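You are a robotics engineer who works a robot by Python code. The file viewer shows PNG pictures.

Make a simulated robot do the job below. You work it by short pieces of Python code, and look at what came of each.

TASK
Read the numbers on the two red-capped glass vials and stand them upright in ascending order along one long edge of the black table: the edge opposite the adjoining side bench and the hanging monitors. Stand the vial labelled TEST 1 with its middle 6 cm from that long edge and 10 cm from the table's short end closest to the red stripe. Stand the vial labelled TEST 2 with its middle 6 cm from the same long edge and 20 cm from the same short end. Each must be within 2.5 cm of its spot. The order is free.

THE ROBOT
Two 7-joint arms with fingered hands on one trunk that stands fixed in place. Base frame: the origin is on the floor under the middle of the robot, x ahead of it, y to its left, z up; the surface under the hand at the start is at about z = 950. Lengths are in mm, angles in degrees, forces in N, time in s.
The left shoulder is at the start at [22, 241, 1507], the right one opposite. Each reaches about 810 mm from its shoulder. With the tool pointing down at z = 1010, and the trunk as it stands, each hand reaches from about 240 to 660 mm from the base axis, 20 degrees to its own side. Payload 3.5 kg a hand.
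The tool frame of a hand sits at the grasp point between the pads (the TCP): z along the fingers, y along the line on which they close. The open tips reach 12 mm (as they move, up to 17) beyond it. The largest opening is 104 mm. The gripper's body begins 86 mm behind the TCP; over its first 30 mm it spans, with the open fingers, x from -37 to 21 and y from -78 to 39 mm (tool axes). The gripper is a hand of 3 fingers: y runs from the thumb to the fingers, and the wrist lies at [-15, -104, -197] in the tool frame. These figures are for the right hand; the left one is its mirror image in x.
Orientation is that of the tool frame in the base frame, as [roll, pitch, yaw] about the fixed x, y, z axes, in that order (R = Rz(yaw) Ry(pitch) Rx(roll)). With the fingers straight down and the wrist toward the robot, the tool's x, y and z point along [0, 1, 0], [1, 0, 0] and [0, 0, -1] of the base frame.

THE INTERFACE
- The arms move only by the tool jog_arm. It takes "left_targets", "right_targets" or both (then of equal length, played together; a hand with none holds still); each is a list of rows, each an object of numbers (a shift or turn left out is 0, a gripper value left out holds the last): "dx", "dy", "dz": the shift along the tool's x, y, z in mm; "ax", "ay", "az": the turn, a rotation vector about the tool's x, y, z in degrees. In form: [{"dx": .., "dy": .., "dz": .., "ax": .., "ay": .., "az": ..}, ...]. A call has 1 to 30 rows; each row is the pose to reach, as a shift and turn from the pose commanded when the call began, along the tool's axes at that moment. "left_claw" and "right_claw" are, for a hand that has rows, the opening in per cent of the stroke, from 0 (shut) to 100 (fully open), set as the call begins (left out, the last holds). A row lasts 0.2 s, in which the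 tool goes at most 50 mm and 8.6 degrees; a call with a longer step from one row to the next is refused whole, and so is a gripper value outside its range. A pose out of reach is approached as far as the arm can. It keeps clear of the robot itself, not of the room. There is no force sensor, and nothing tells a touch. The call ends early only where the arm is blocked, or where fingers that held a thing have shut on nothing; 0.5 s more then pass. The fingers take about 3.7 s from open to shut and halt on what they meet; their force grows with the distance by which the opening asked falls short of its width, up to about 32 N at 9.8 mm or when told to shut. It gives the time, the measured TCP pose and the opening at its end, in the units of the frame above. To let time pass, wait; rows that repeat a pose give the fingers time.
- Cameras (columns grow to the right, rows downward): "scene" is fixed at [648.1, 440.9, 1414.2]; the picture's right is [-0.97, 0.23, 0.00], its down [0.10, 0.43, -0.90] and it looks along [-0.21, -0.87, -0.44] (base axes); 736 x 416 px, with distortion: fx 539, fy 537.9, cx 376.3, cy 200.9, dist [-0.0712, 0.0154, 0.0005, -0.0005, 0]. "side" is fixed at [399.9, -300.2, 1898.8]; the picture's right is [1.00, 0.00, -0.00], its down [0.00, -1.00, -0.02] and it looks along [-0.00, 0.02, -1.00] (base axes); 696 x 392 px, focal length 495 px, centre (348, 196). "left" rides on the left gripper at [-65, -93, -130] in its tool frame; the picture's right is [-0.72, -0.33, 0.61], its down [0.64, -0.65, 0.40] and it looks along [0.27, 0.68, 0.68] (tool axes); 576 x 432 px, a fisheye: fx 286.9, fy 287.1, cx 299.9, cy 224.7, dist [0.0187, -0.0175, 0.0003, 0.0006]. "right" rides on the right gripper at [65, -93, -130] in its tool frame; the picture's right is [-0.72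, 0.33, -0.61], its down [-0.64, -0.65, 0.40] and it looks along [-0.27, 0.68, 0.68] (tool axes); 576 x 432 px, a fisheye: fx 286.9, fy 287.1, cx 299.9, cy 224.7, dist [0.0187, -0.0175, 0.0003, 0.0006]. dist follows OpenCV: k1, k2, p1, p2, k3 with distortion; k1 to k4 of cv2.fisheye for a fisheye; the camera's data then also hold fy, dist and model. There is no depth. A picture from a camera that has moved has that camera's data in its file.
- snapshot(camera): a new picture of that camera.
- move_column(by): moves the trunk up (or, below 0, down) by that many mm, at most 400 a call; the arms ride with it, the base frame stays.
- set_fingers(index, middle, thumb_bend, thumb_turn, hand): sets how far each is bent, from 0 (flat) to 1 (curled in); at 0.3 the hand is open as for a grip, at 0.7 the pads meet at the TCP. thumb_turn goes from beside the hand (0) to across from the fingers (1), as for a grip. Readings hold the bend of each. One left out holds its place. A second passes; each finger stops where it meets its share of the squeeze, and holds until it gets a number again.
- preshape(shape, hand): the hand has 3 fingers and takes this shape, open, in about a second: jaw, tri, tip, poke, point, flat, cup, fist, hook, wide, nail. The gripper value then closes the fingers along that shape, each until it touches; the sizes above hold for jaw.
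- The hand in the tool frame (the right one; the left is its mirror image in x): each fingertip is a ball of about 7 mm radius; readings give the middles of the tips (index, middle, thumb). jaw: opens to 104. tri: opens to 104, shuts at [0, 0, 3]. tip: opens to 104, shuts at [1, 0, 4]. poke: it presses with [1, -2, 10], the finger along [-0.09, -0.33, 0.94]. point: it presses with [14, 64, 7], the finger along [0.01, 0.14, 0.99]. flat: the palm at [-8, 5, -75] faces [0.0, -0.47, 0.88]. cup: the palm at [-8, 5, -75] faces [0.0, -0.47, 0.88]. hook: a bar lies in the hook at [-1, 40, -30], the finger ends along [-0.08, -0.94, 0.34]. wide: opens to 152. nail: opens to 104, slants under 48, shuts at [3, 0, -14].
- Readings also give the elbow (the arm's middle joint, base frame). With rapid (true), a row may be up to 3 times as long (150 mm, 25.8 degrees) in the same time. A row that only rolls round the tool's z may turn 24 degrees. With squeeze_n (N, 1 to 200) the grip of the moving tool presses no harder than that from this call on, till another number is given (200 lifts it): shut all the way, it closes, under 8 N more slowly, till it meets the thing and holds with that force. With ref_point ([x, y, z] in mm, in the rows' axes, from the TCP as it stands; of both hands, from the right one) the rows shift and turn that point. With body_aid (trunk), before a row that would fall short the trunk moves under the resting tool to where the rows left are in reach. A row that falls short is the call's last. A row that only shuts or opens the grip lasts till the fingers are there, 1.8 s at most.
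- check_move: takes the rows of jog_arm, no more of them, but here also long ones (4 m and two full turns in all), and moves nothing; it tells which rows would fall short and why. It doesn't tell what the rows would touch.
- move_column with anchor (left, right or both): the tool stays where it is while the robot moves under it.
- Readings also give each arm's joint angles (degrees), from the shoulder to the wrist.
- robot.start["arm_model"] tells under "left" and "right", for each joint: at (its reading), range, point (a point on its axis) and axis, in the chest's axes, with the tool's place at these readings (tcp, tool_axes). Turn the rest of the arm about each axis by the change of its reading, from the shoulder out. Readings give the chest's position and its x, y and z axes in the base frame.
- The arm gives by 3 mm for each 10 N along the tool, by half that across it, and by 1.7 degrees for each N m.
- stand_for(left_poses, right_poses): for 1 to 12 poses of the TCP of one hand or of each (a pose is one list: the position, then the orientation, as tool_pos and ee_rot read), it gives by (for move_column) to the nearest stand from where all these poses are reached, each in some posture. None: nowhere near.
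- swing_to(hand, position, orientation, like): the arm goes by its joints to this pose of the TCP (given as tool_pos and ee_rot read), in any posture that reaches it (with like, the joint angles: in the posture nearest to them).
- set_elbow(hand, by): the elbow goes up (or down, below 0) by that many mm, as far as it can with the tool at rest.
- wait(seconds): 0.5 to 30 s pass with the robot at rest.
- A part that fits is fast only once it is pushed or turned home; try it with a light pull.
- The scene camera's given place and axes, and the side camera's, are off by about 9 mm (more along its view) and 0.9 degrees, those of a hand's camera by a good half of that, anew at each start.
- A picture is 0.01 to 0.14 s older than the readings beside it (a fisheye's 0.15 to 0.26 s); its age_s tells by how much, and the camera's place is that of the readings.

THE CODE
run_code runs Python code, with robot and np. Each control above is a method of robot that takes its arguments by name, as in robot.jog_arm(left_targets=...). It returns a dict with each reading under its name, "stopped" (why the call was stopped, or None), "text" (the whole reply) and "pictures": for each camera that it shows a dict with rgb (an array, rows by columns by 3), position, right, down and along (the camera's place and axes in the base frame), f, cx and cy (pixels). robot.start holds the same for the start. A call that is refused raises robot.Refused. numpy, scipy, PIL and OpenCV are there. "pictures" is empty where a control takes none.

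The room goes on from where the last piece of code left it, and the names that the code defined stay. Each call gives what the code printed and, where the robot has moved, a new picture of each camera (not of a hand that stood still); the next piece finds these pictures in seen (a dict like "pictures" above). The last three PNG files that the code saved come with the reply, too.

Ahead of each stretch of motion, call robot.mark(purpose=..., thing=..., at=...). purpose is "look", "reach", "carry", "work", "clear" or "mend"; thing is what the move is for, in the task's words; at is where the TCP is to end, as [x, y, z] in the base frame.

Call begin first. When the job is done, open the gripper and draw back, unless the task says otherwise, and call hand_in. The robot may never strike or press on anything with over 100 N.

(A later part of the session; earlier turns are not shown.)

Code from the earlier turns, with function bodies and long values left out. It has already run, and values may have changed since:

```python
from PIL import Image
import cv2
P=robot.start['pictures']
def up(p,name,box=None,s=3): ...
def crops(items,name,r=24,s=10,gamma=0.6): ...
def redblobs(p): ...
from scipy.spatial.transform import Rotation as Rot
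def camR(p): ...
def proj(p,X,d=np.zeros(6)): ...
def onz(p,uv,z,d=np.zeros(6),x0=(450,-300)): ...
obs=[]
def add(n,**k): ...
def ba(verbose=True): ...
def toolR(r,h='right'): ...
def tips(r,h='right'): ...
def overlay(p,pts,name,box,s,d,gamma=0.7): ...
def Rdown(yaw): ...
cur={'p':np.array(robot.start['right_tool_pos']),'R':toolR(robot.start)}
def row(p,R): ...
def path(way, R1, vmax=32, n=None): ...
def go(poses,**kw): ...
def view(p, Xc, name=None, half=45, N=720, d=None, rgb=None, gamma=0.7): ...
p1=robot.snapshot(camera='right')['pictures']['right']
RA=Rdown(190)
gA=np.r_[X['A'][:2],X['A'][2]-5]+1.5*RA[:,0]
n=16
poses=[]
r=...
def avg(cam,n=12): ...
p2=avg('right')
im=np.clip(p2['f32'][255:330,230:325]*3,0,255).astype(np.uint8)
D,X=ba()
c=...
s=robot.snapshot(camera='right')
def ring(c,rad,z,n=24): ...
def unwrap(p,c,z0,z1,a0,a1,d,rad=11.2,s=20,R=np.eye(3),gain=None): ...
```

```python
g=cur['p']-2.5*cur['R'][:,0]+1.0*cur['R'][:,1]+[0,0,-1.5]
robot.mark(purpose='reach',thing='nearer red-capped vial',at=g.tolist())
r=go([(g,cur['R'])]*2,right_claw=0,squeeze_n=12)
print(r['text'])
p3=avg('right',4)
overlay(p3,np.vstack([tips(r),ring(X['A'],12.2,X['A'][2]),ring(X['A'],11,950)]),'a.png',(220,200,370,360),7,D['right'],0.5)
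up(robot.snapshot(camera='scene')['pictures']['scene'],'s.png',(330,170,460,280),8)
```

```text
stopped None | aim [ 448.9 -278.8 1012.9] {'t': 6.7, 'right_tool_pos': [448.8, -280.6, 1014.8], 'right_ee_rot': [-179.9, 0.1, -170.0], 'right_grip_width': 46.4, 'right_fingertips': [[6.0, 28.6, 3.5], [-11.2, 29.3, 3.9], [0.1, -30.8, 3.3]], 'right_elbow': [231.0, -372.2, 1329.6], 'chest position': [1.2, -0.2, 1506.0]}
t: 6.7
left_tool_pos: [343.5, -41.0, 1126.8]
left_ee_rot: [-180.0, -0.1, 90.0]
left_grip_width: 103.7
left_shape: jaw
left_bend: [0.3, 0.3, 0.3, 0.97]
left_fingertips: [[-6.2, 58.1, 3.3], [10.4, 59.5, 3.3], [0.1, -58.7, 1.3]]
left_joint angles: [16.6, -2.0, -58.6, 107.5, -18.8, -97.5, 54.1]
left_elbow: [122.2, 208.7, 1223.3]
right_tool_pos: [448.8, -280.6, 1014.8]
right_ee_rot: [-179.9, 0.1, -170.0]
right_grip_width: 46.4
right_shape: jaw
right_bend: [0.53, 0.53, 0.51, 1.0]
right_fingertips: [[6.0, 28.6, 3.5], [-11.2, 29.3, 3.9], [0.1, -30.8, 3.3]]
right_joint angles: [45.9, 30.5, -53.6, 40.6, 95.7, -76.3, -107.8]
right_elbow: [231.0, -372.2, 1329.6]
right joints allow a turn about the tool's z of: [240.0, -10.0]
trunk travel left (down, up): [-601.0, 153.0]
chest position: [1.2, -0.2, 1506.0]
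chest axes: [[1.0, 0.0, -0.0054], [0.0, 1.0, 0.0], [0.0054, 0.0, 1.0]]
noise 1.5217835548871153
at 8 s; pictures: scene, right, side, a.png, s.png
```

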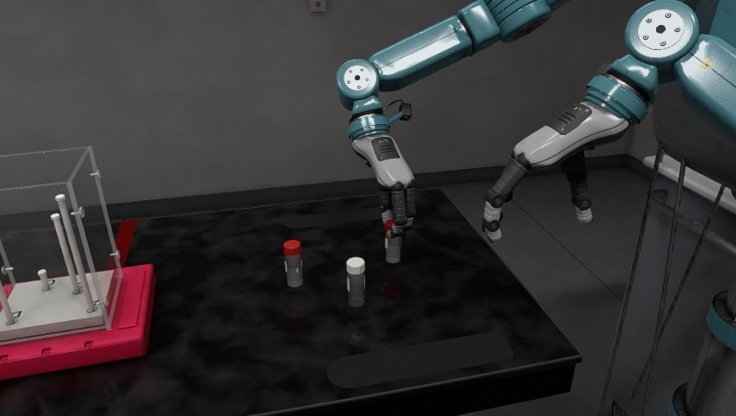

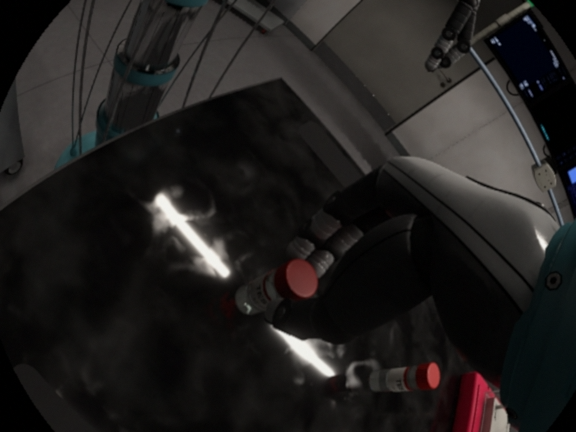

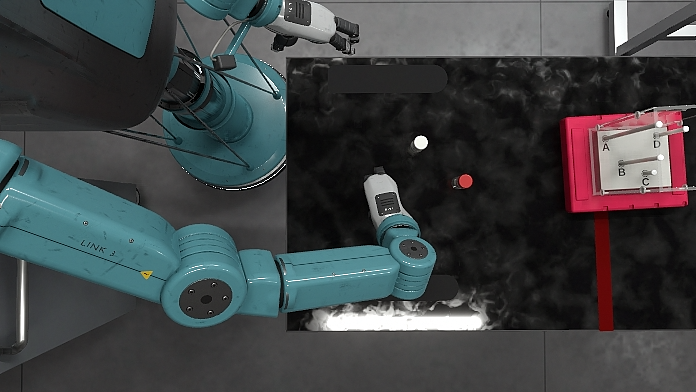

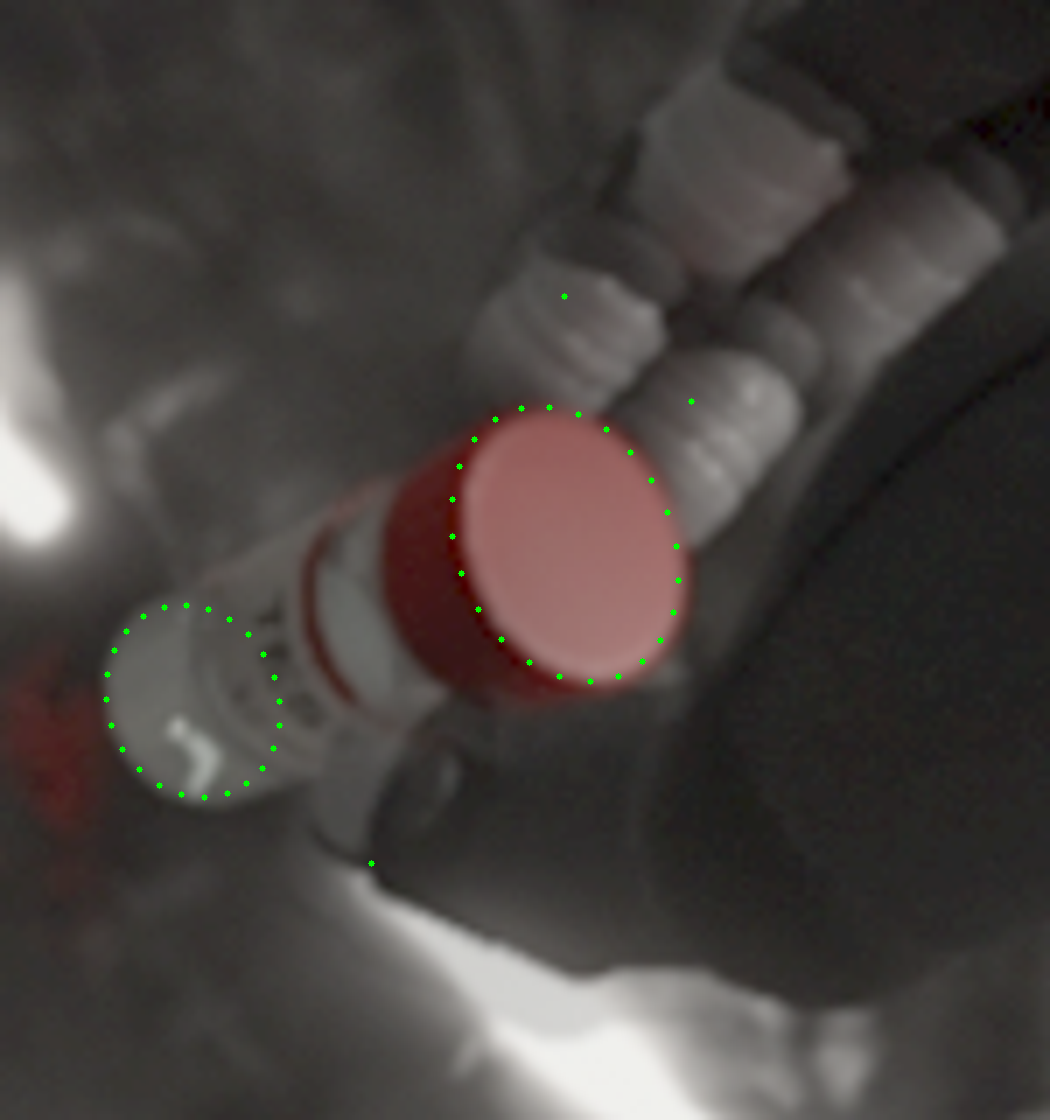

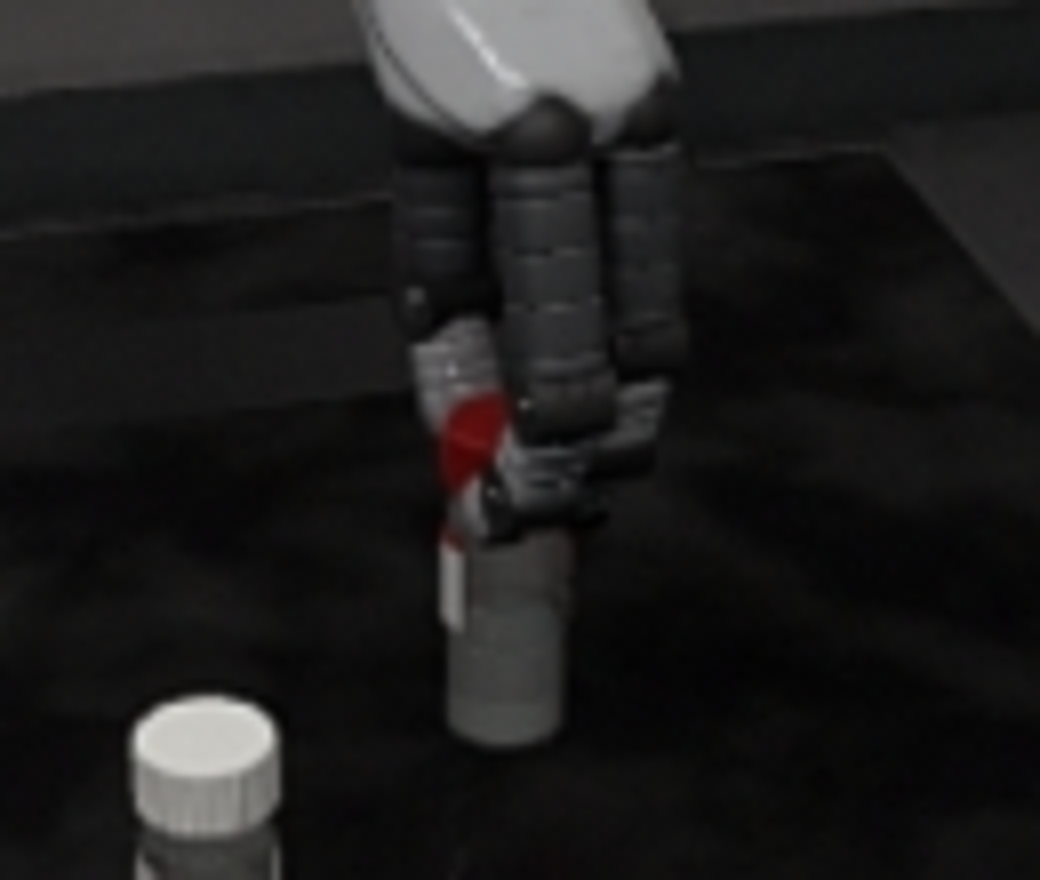

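```python
w=robot.wait(seconds=0.5); print(w['right_grip_width'],w['right_fingertips'],w['right_tool_pos'])
graspA=dict(cmd=cur['p'].copy(),meas=np.array(w['right_tool_pos']))
p3=avg('right',4)
u=np.array([np.cos(np.radians(145)),np.sin(np.radians(145)),0]); ax=np.cross([0,0,-1],u)
def Rshow(yaw,tilt): return Rot.from_rotvec(ax*np.radians(tilt)).as_matrix()@Rdown(yaw)
pS=np.array([400,-211,1160.])
def bez(C,t):
    from math import comb
    k=len(C)-1; return sum(comb(k,i)*(1-t)**(k-i)*t**i*np.array(C[i],float) for i in range(k+1))
st=np.array([0.5,2,5]+[8]*18+[5.5,2.5,.5]); yy=190-160*np.cumsum(st)/st.sum(); n=len(st)
C=[cur['p'],cur['p']+[0,0,90],pS+[10,-14,-20],pS]
poses=[]
for i in range(n):
    t=(i+1)/n; e=np.interp(t,[0,.08,.85,1],[0,.05,.93,1]); k=np.clip((t-.35)/.65,0,1)
    poses.append((bez(C,e),Rshow(yy[i],18*(.5-.5*np.cos(np.pi*k)))))
c=robot.check_move(right_targets=[row(*q) for q in poses]); print(c['text'])
if c['text'].startswith('every row') and 17<w['right_grip_width']<28:
    robot.mark(purpose='look',thing='number on the held red-capped vial',at=pS.tolist())
    r=go(poses); print(r['right_joint angles'])
    pl=avg('left',10); p4=avg('right',4)
    Xl=np.array(r['right_tool_pos'])+toolR(r)@[0,0,30]
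    uv=proj(pl,Xl,D['left']).round().astype(int); print(uv)
    up(pl,'l.png',(uv[0]-55,uv[1]-55,uv[0]+55,uv[1]+55),9)
    Image.fromarray(np.hstack([np.array(Image.fromarray((255*(p['f32']/255)**.55).astype(np.uint8)).crop((220,200,370,360)).resize((750,800),Image.BICUBIC)) for p in (p3,p4)])).save('g.png')
```

```text
16.4 [[5.8, 13.6, 4.4], [-10.7, 13.4, 4.0], [-0.7, -18.8, 3.0]] [448.9, -280.6, 1015.0]
noise 1.3017555117472082
every row is in reach
right fingertips at the last pose, as now bent (base frame): [[412.0, -220.0, 1153.0], [396.0, -228.0, 1155.0], [391.0, -196.0, 1164.0]]
at 8 s; pictures: scene, right, side
```

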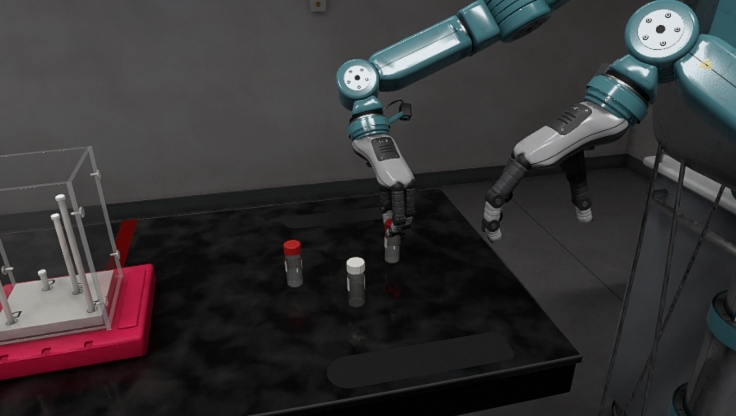

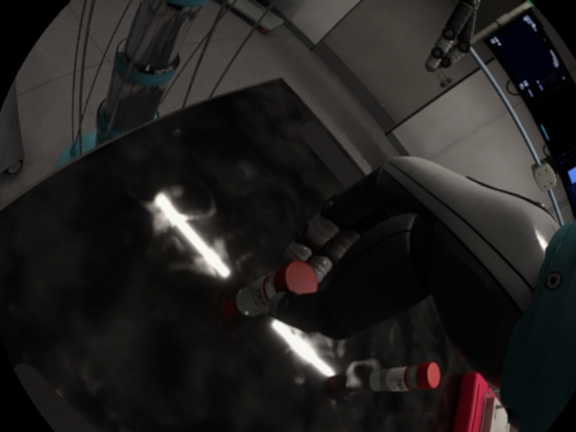

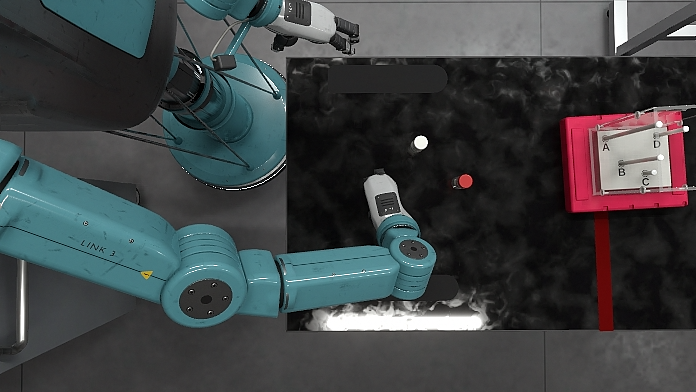

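```python
robot.mark(purpose='look',thing='number on the held red-capped vial',at=pS.tolist())
r=go(poses); print(r['right_joint angles'])
pl=avg('left',10); p4=avg('right',4)
Xl=np.array(r['right_tool_pos'])+toolR(r)@[0,0,30]
uv=proj(pl,Xl,D['left']).round().astype(int); print(uv)
up(pl,'l.png',(uv[0]-55,uv[1]-55,uv[0]+55,uv[1]+55),9)
def pair(ps,name='g.png'):
    Image.fromarray(np.hstack([np.array(Image.fromarray((255*(p['f32']/255)**.55).astype(np.uint8)).crop((220,200,370,360)).resize((750,800),Image.BICUBIC)) for p in ps])).save(name)
pair((p3,p4))
```

```text
stopped None | aim [ 400. -211. 1160.] {'t': 13.2, 'right_tool_pos': [401.8, -213.7, 1161.2], 'right_ee_rot': [-163.5, 7.4, 31.3], 'right_grip_width': 15.1, 'right_fingertips': [[6.1, 12.8, 4.0], [-10.7, 13.4, 4.0], [-0.7, -18.7, 2.8]], 'right_elbow': [227.9, -394.4, 1345.4], 'chest position': [1.4, 0.0, 1505.5]}
[49.6, 35.4, -61.9, 106.0, 43.0, -115.3, 112.2]
noise 2.879527225639142
noise 0.93119285356508
[452  60]
at 13 s; pictures: scene, right, side, l.png, g.png
```

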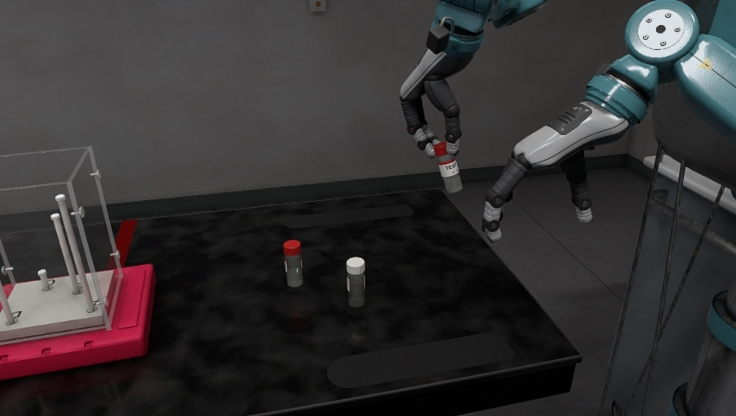

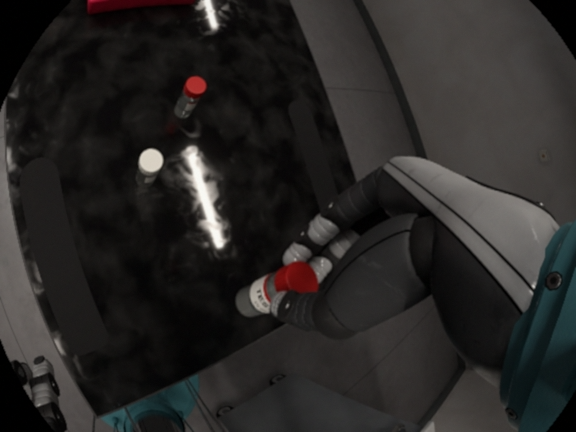

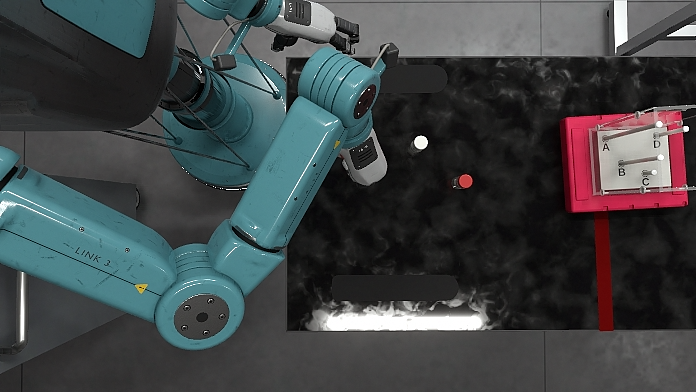

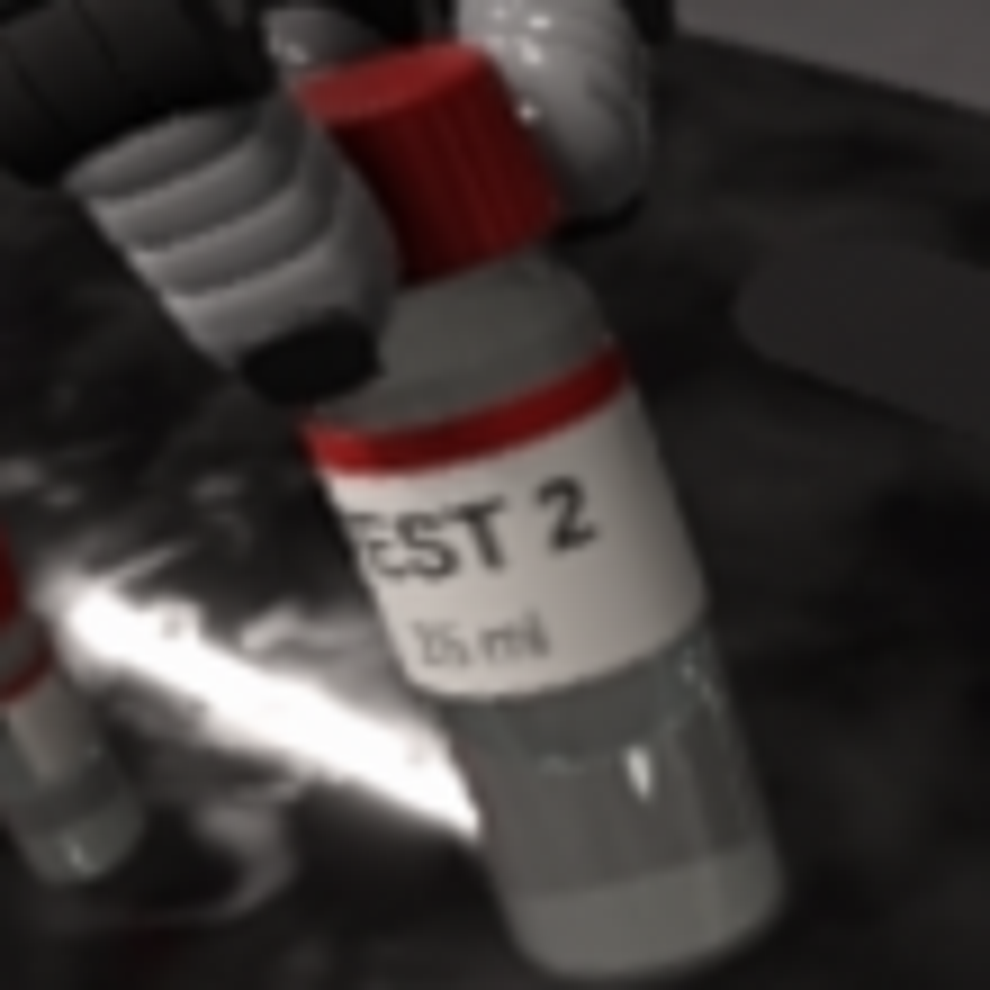

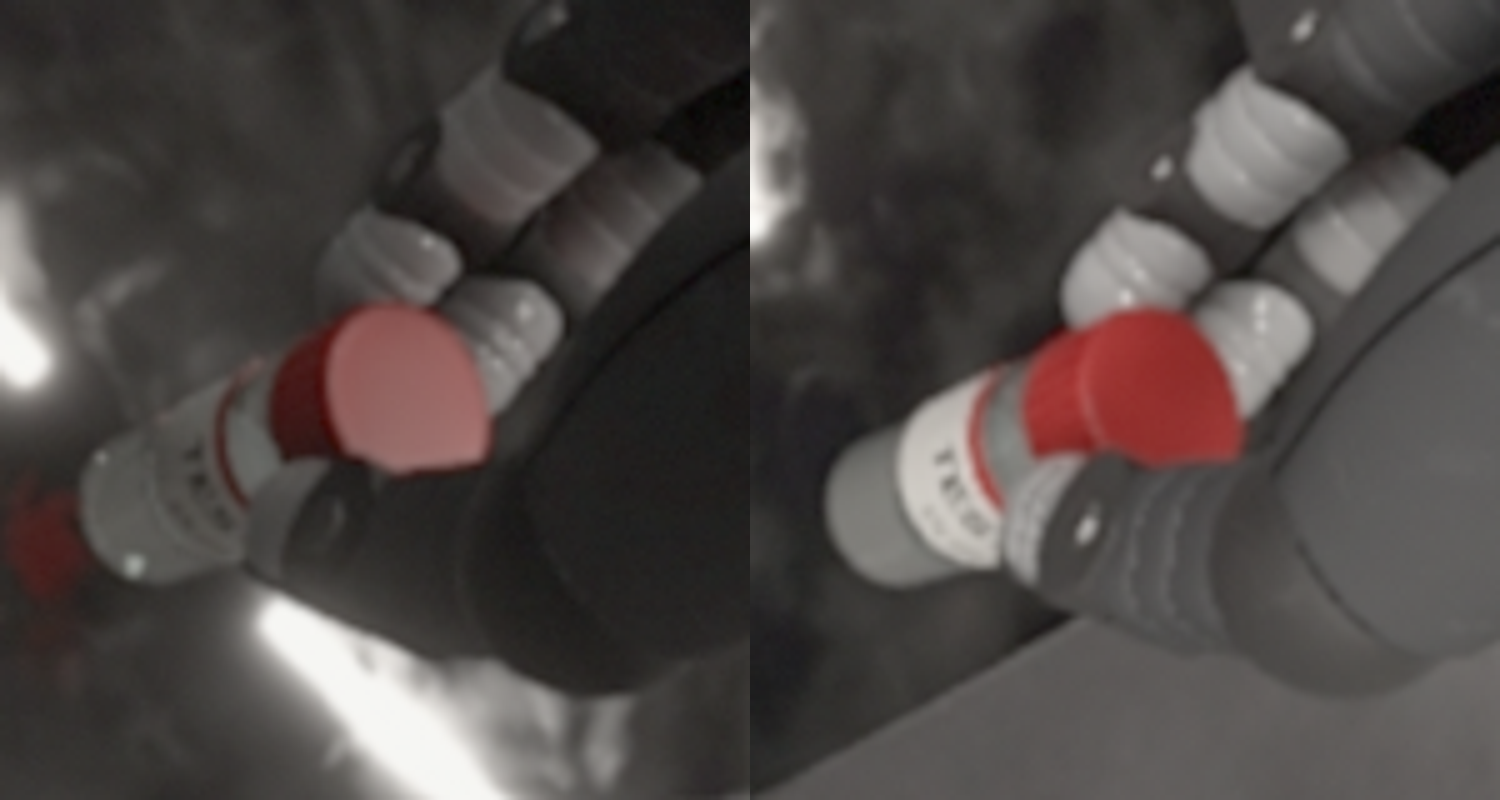

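```python
zt=X['CR'][2]
e=[onz(P['side'],uv,zt,D['side']) for uv in [(285.7,331),(500,330.5),(690,330)]]; print(e)
R90=Rdown(90)
S2=np.array([478.5,-474.0]); S1=np.array([378.5,-474.3])
t2=np.r_[S2,1014.5]-R90@[-2.3,-1.6,0]
robot.mark(purpose='carry',thing='vial TEST 2',at=t2.tolist())
poses=path([t2+[-15,-0,140],t2+[0,0,12]],R90,vmax=38)
c=robot.check_move(right_targets=[row(*q) for q in poses]); print(len(poses),c['text'])
if c['text'].startswith('every row'):
    r=go(poses)
    p5=avg('right',6); pair((p3,p5))
    ps=avg('scene',6); overlay(ps,np.vstack([ring(S2,12,zt,8),tips(r)]),'s.png',(270,140,450,240),8,D['scene'],0.5)
    Image.fromarray((255*(p5['f32']/255)**.55).astype(np.uint8)).resize((1440,1080),Image.BICUBIC).save('r.png')
```

```text
[array([ 278.77169716, -534.65322624,  949.20328374]), array([ 691.3770029 , -533.21831193,  949.20328374]), array([1056.78624683, -531.83915419,  949.20328374])]
14 every row is in reach
right fingertips at the last pose, as now bent (base frame): [[493.0, -467.0, 1024.0], [493.0, -484.0, 1024.0], [462.0, -473.0, 1025.0]]
stopped None | aim [ 480.1 -471.7 1026.5] {'t': 16.4, 'right_tool_pos': [480.8, -473.1, 1029.2], 'right_ee_rot': [-179.9, -0.3, 89.9], 'right_grip_width': 15.5, 'right_fingertips': [[6.1, 12.8, 4.0], [-10.7, 13.4, 4.0], [-0.7, -18.7, 2.8]], 'right_elbow': [139.4, -488.9, 1384.4], 'chest position': [1.4, -0.1, 1505.5]}
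noise 3.2096602386365563
noise 0.6626008887061309
at 16 s; pictures: scene, right, side, g.png, s.png, r.png
```

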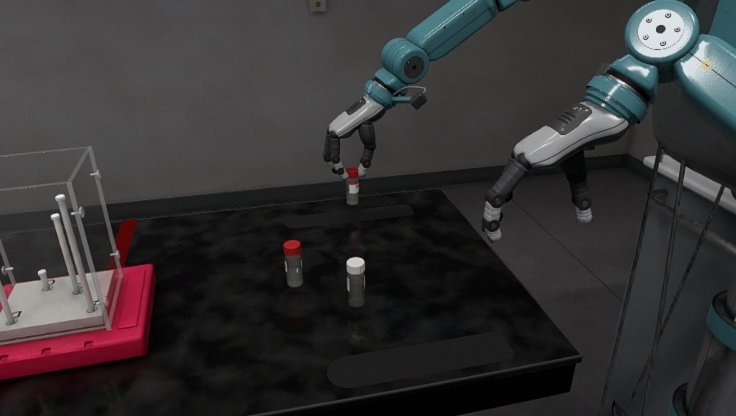

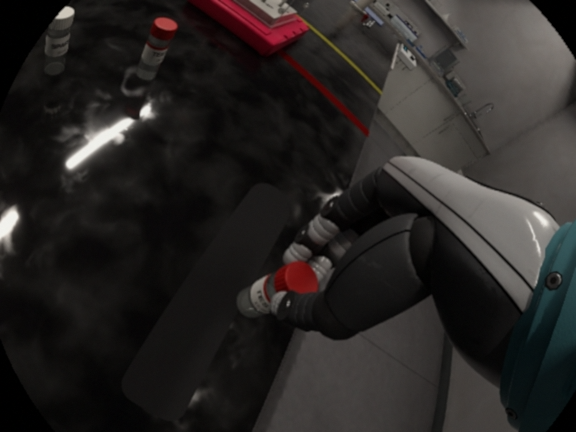

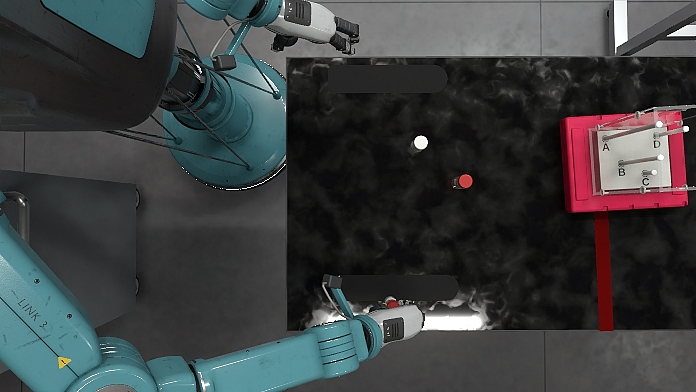

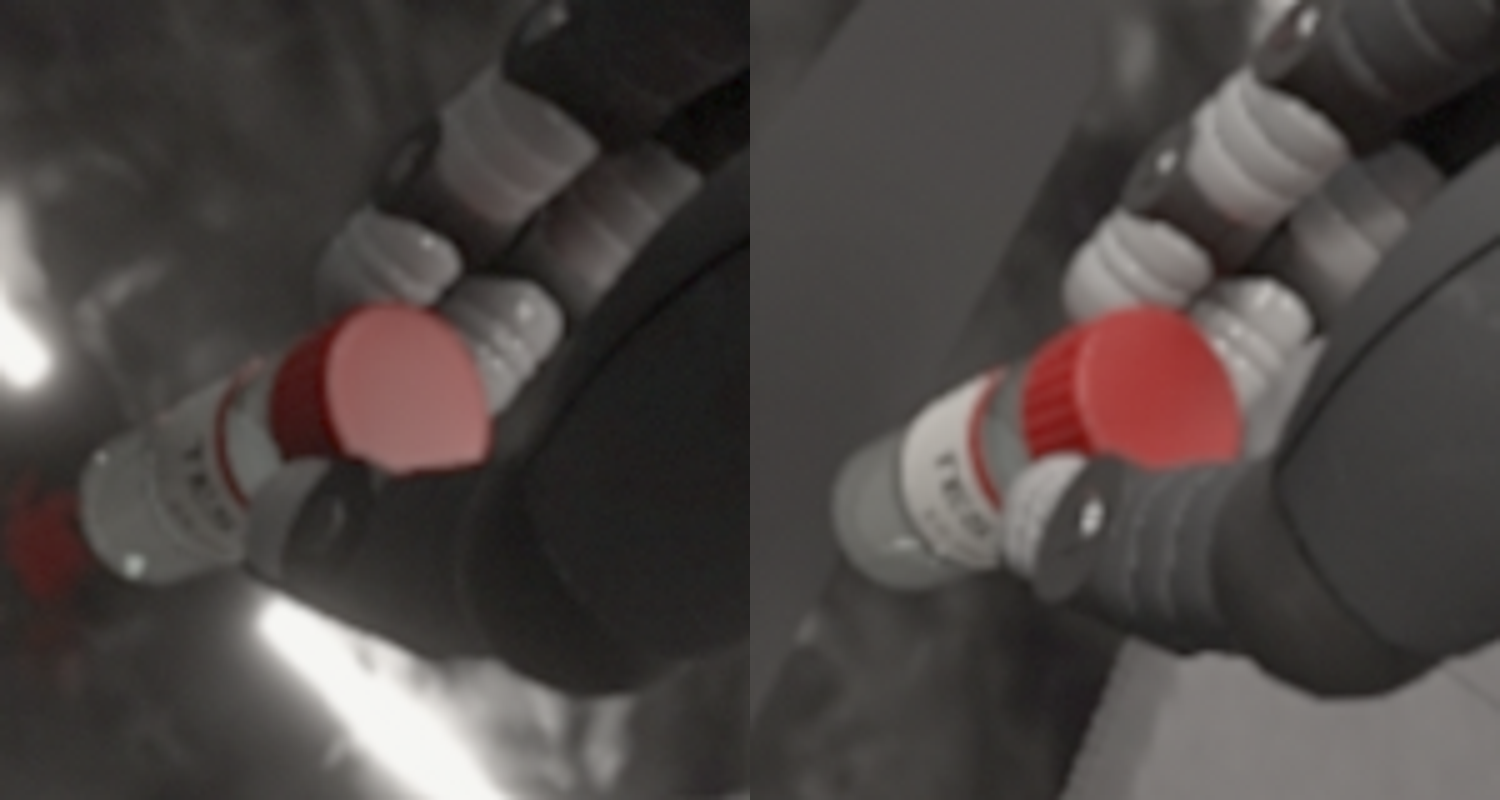

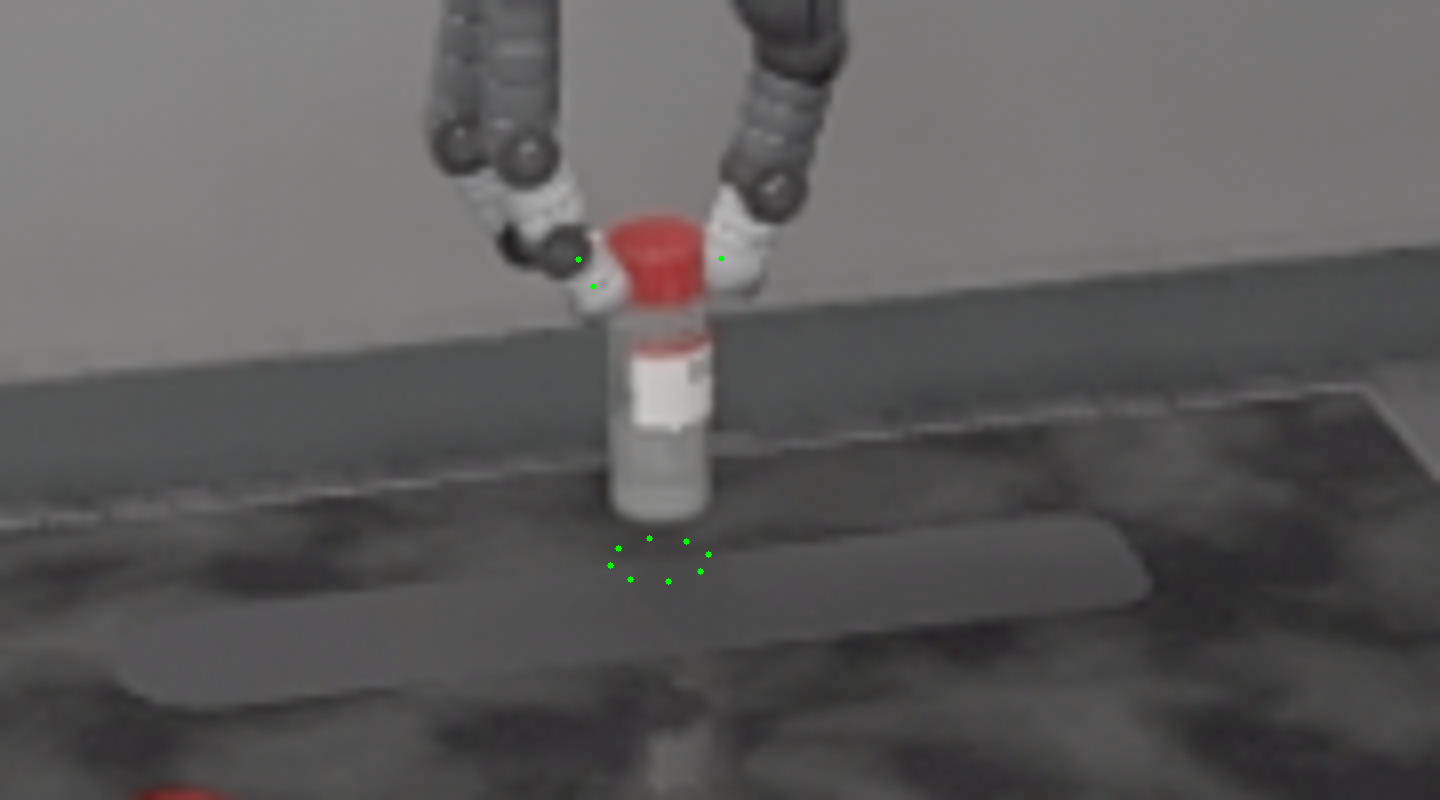

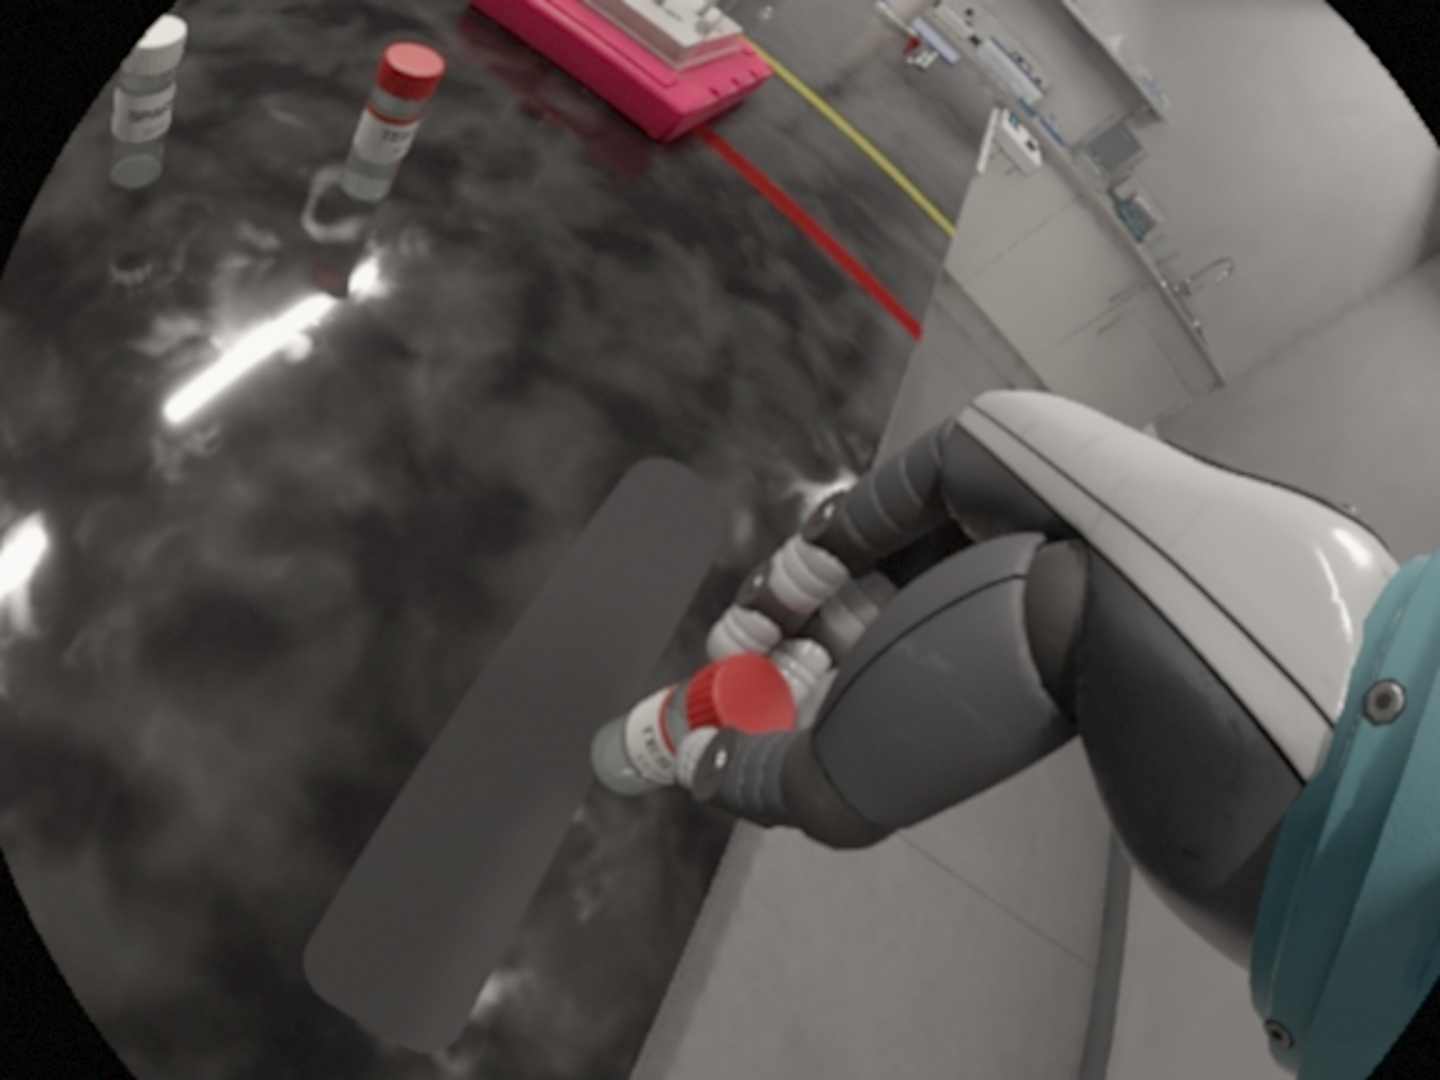

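```python
print([onz(p5,uv,zt,D['right']).round(1) for uv in [(251.5,430.7),(302,331),(368,135)]])
p0=cur['p'].copy()
robot.mark(purpose='carry',thing='vial TEST 2',at=(p0+[0,1,-14.5]).tolist())
r=go([(p0+[0,1*min(1,d/9),-d],R90) for d in (4,9,12,13.5,14.5)])
p6=avg('right',3); pair((p5,p6))
ps=avg('scene',3); overlay(ps,np.vstack([ring(S2,12,zt,8),tips(r)]),'s.png',(270,140,450,240),8,D['scene'],0.5)
if r['right_tool_pos'][2]<1015.6:
    robot.mark(purpose='clear',thing='vial TEST 2',at=cur['p'].tolist())
    r=go([(cur['p'],R90)],right_claw=58)
    p7=avg('right',3); pair((p6,p7),'h.png')
```

```text
[array([ 390. , -532.2,  949.2]), array([ 492.2, -540. ,  949.2]), array([ 898.6, -532.3,  949.2])]
stopped None | aim [ 480.1 -470.7 1012. ] {'t': 17.6, 'right_tool_pos': [478.3, -471.3, 1013.7], 'right_ee_rot': [180.0, -0.3, 89.8], 'right_grip_width': 15.8, 'right_fingertips': [[6.1, 12.8, 4.0], [-10.6, 11.8, 3.2], [1.4, -18.1, 3.4]], 'right_elbow': [144.7, -481.9, 1372.3], 'chest position': [1.1, 0.0, 1505.5]}
noise 0.7349154285861802
noise 0.5375714038393535
stopped None | aim [ 480.1 -470.7 1012. ] {'t': 19.1, 'right_tool_pos': [479.0, -471.9, 1014.3], 'right_ee_rot': [-179.9, -0.3, 89.8], 'right_grip_width': 60.0, 'right_fingertips': [[5.3, 37.1, 4.1], [-11.2, 36.8, 3.9], [0.7, -37.8, 2.5]], 'right_elbow': [146.4, -481.5, 1372.6], 'chest position': [1.2, -0.1, 1505.5]}
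noise 1.819339272228966
at 19 s; pictures: scene, right, side, g.png, s.png, h.png
```

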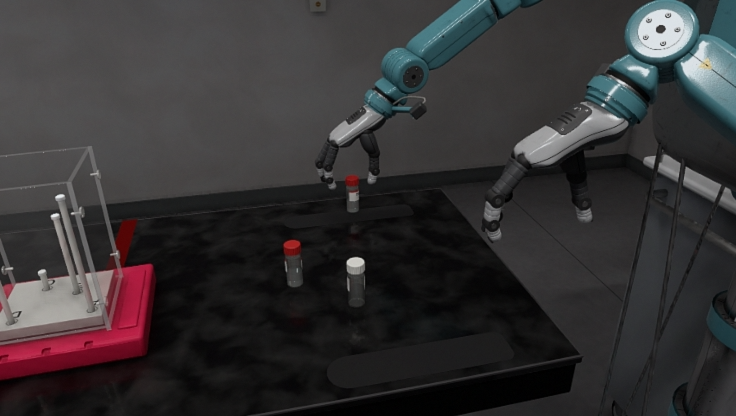

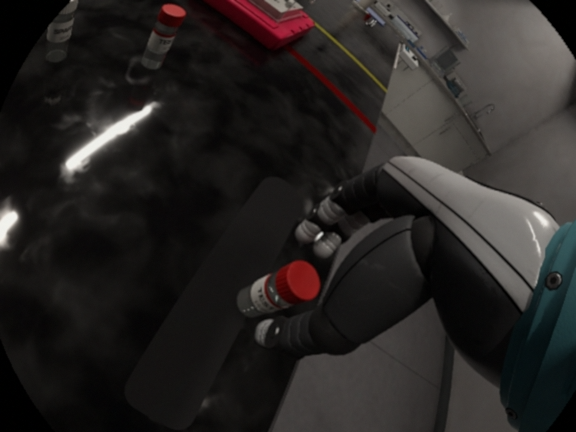

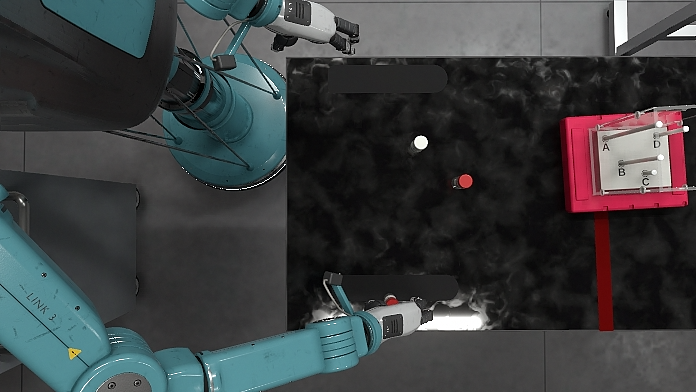

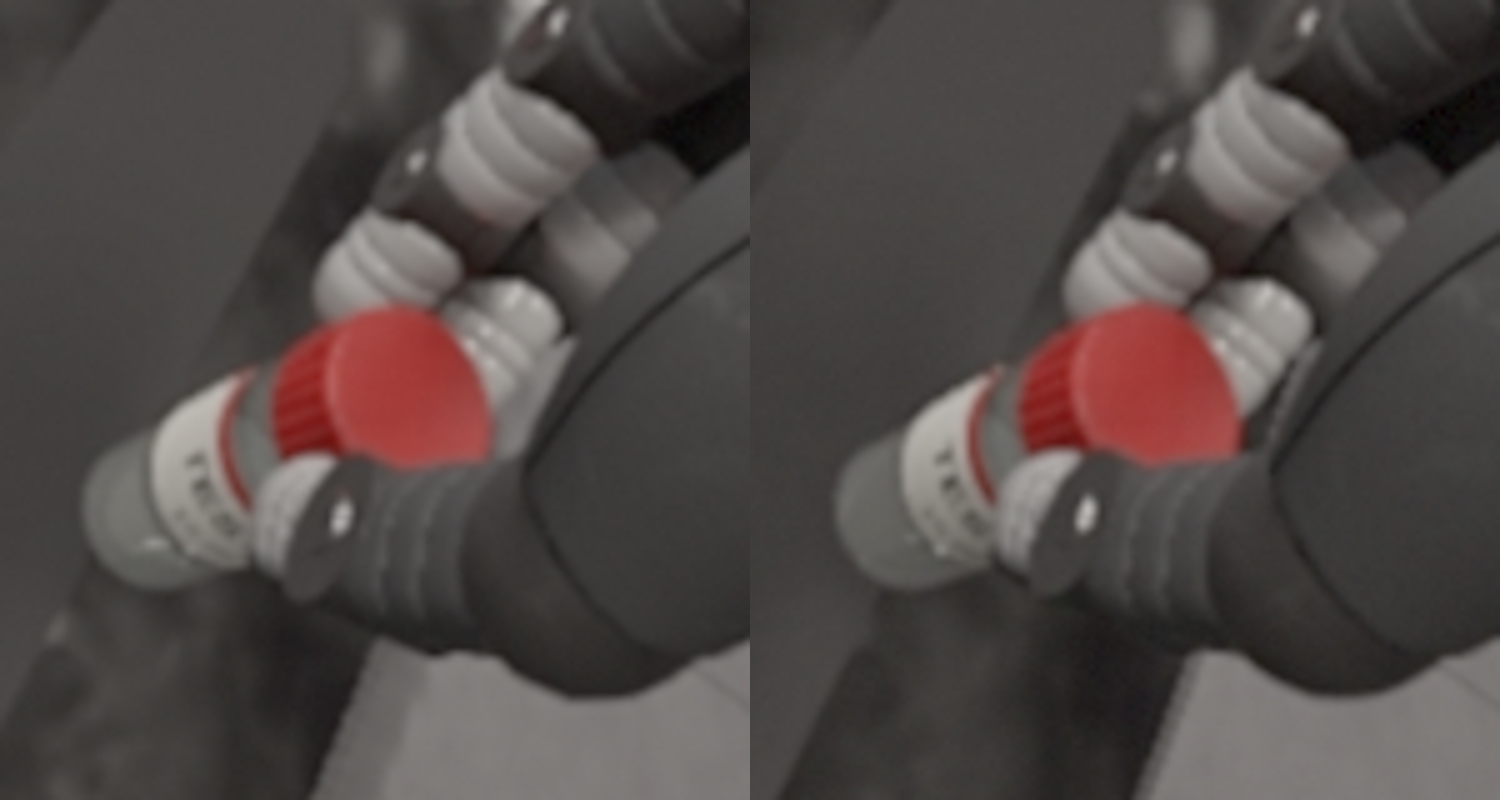

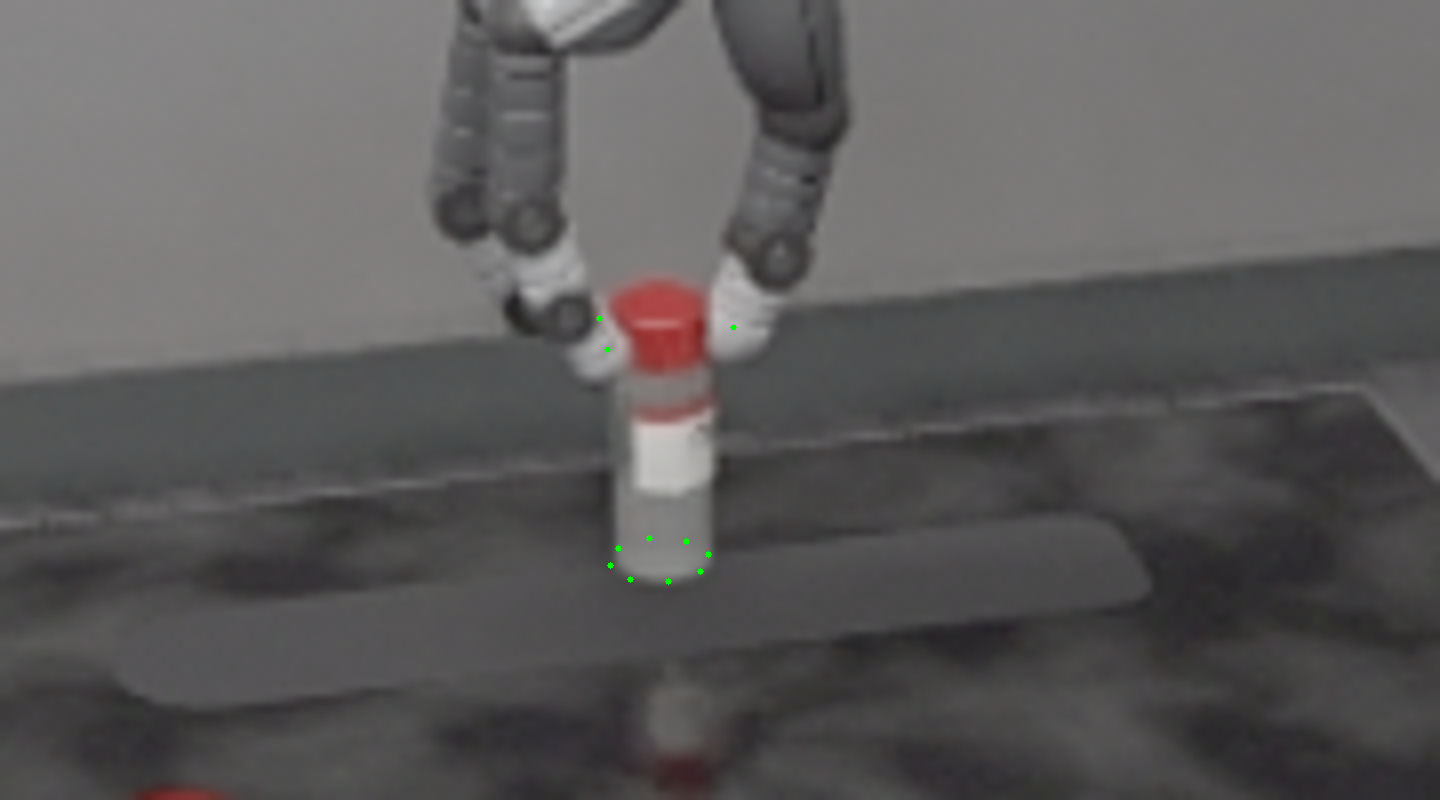

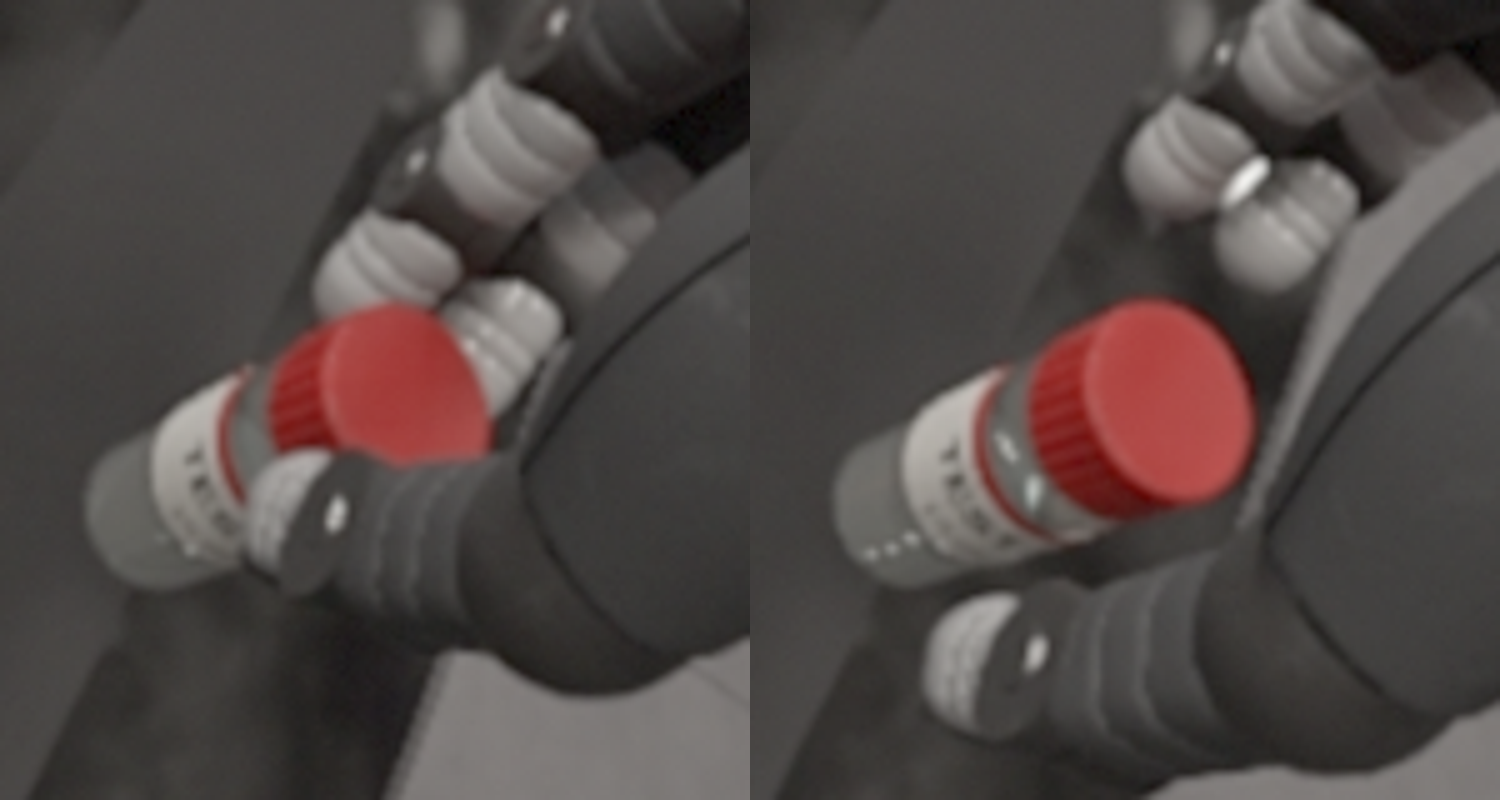

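```python
gB=np.r_[X['B'][:2],1012.7]-R90@[-2.0,-1.2,0]
def arc(p1,R1,h=55,vmax=40,end=0):
    # straight up, a rounded crossing, straight down
    from scipy.ndimage import gaussian_filter1d
    p0=cur['p']; p1=np.array(p1,float); top=max(p0[2],p1[2])+h
    W=np.array([p0,np.r_[p0[:2],top],np.r_[p1[:2],top],p1+[0,0,end]])
    L=np.r_[0,np.cumsum(np.linalg.norm(np.diff(W,axis=0),axis=1))]
    rr=30; dirn=(W[2]-W[1])/np.linalg.norm(W[2]-W[1]); tt=np.linspace(0,1,40)
    Q=np.array([W[0]]+[bez([W[1]-[0,0,rr],W[1],W[1]+2.5*rr*dirn],t) for t in tt]+[bez([W[2]-2.5*rr*dirn,W[2],W[2]-[0,0,rr]],t) for t in tt]+[W[3]])
    L=np.r_[0,np.cumsum(np.linalg.norm(np.diff(Q,axis=0),axis=1))]
    n=int(min(30,np.ceil(L[-1]*1.875/vmax))); rv=Rot.from_matrix(cur['R'].T@R1).as_rotvec(); out=[]
    for i in range(2,n):
        t=i/n; s=10*t**3-15*t**4+6*t**5 if i<n-1 else 1.
        out.append((np.array([np.interp(s*L[-1],L,Q[:,j]) for j in range(3)]),cur['R']@Rot.from_rotvec(rv*s).as_matrix()))
    return out
poses=arc(gB,R90,h=60,vmax=42)
c=robot.check_move(right_targets=[row(*q) for q in poses]); print(len(poses),c['text'])
if c['text'].startswith('every row'):
    robot.mark(purpose='reach',thing='vial TEST 1',at=gB.tolist())
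    r=go(poses)
    p8=avg('right',4)
    print('B in tool',toolR(r).T@(X['B']-r['right_tool_pos']))
    pair((p7,p8))
    overlay(p8,np.vstack([tips(r),ring(X['B'],12.2,X['B'][2]),ring(X['B'],11,950)]),'a.png',(220,200,370,360),6,D['right'],0.5)
```

```text
14 every row is in reach
right fingertips at the last pose, as now bent (base frame): [[648.0, -242.0, 1010.0], [648.0, -259.0, 1010.0], [573.0, -248.0, 1011.0]]
stopped None | aim [ 611.3 -246.4 1012.7] {'t': 22.3, 'right_tool_pos': [611.1, -246.3, 1013.8], 'right_ee_rot': [-179.9, -0.3, 89.8], 'right_grip_width': 61.0, 'right_fingertips': [[5.3, 37.1, 4.1], [-11.2, 36.8, 3.9], [-0.2, -39.1, 2.2]], 'right_elbow': [258.8, -311.4, 1336.4], 'chest position': [1.6, 0.7, 1506.4]}
noise 1.7927529551566963
B in tool [-2.04945269 -1.02026745 -4.44234451]
at 22 s; pictures: scene, right, side, g.png, a.png
```

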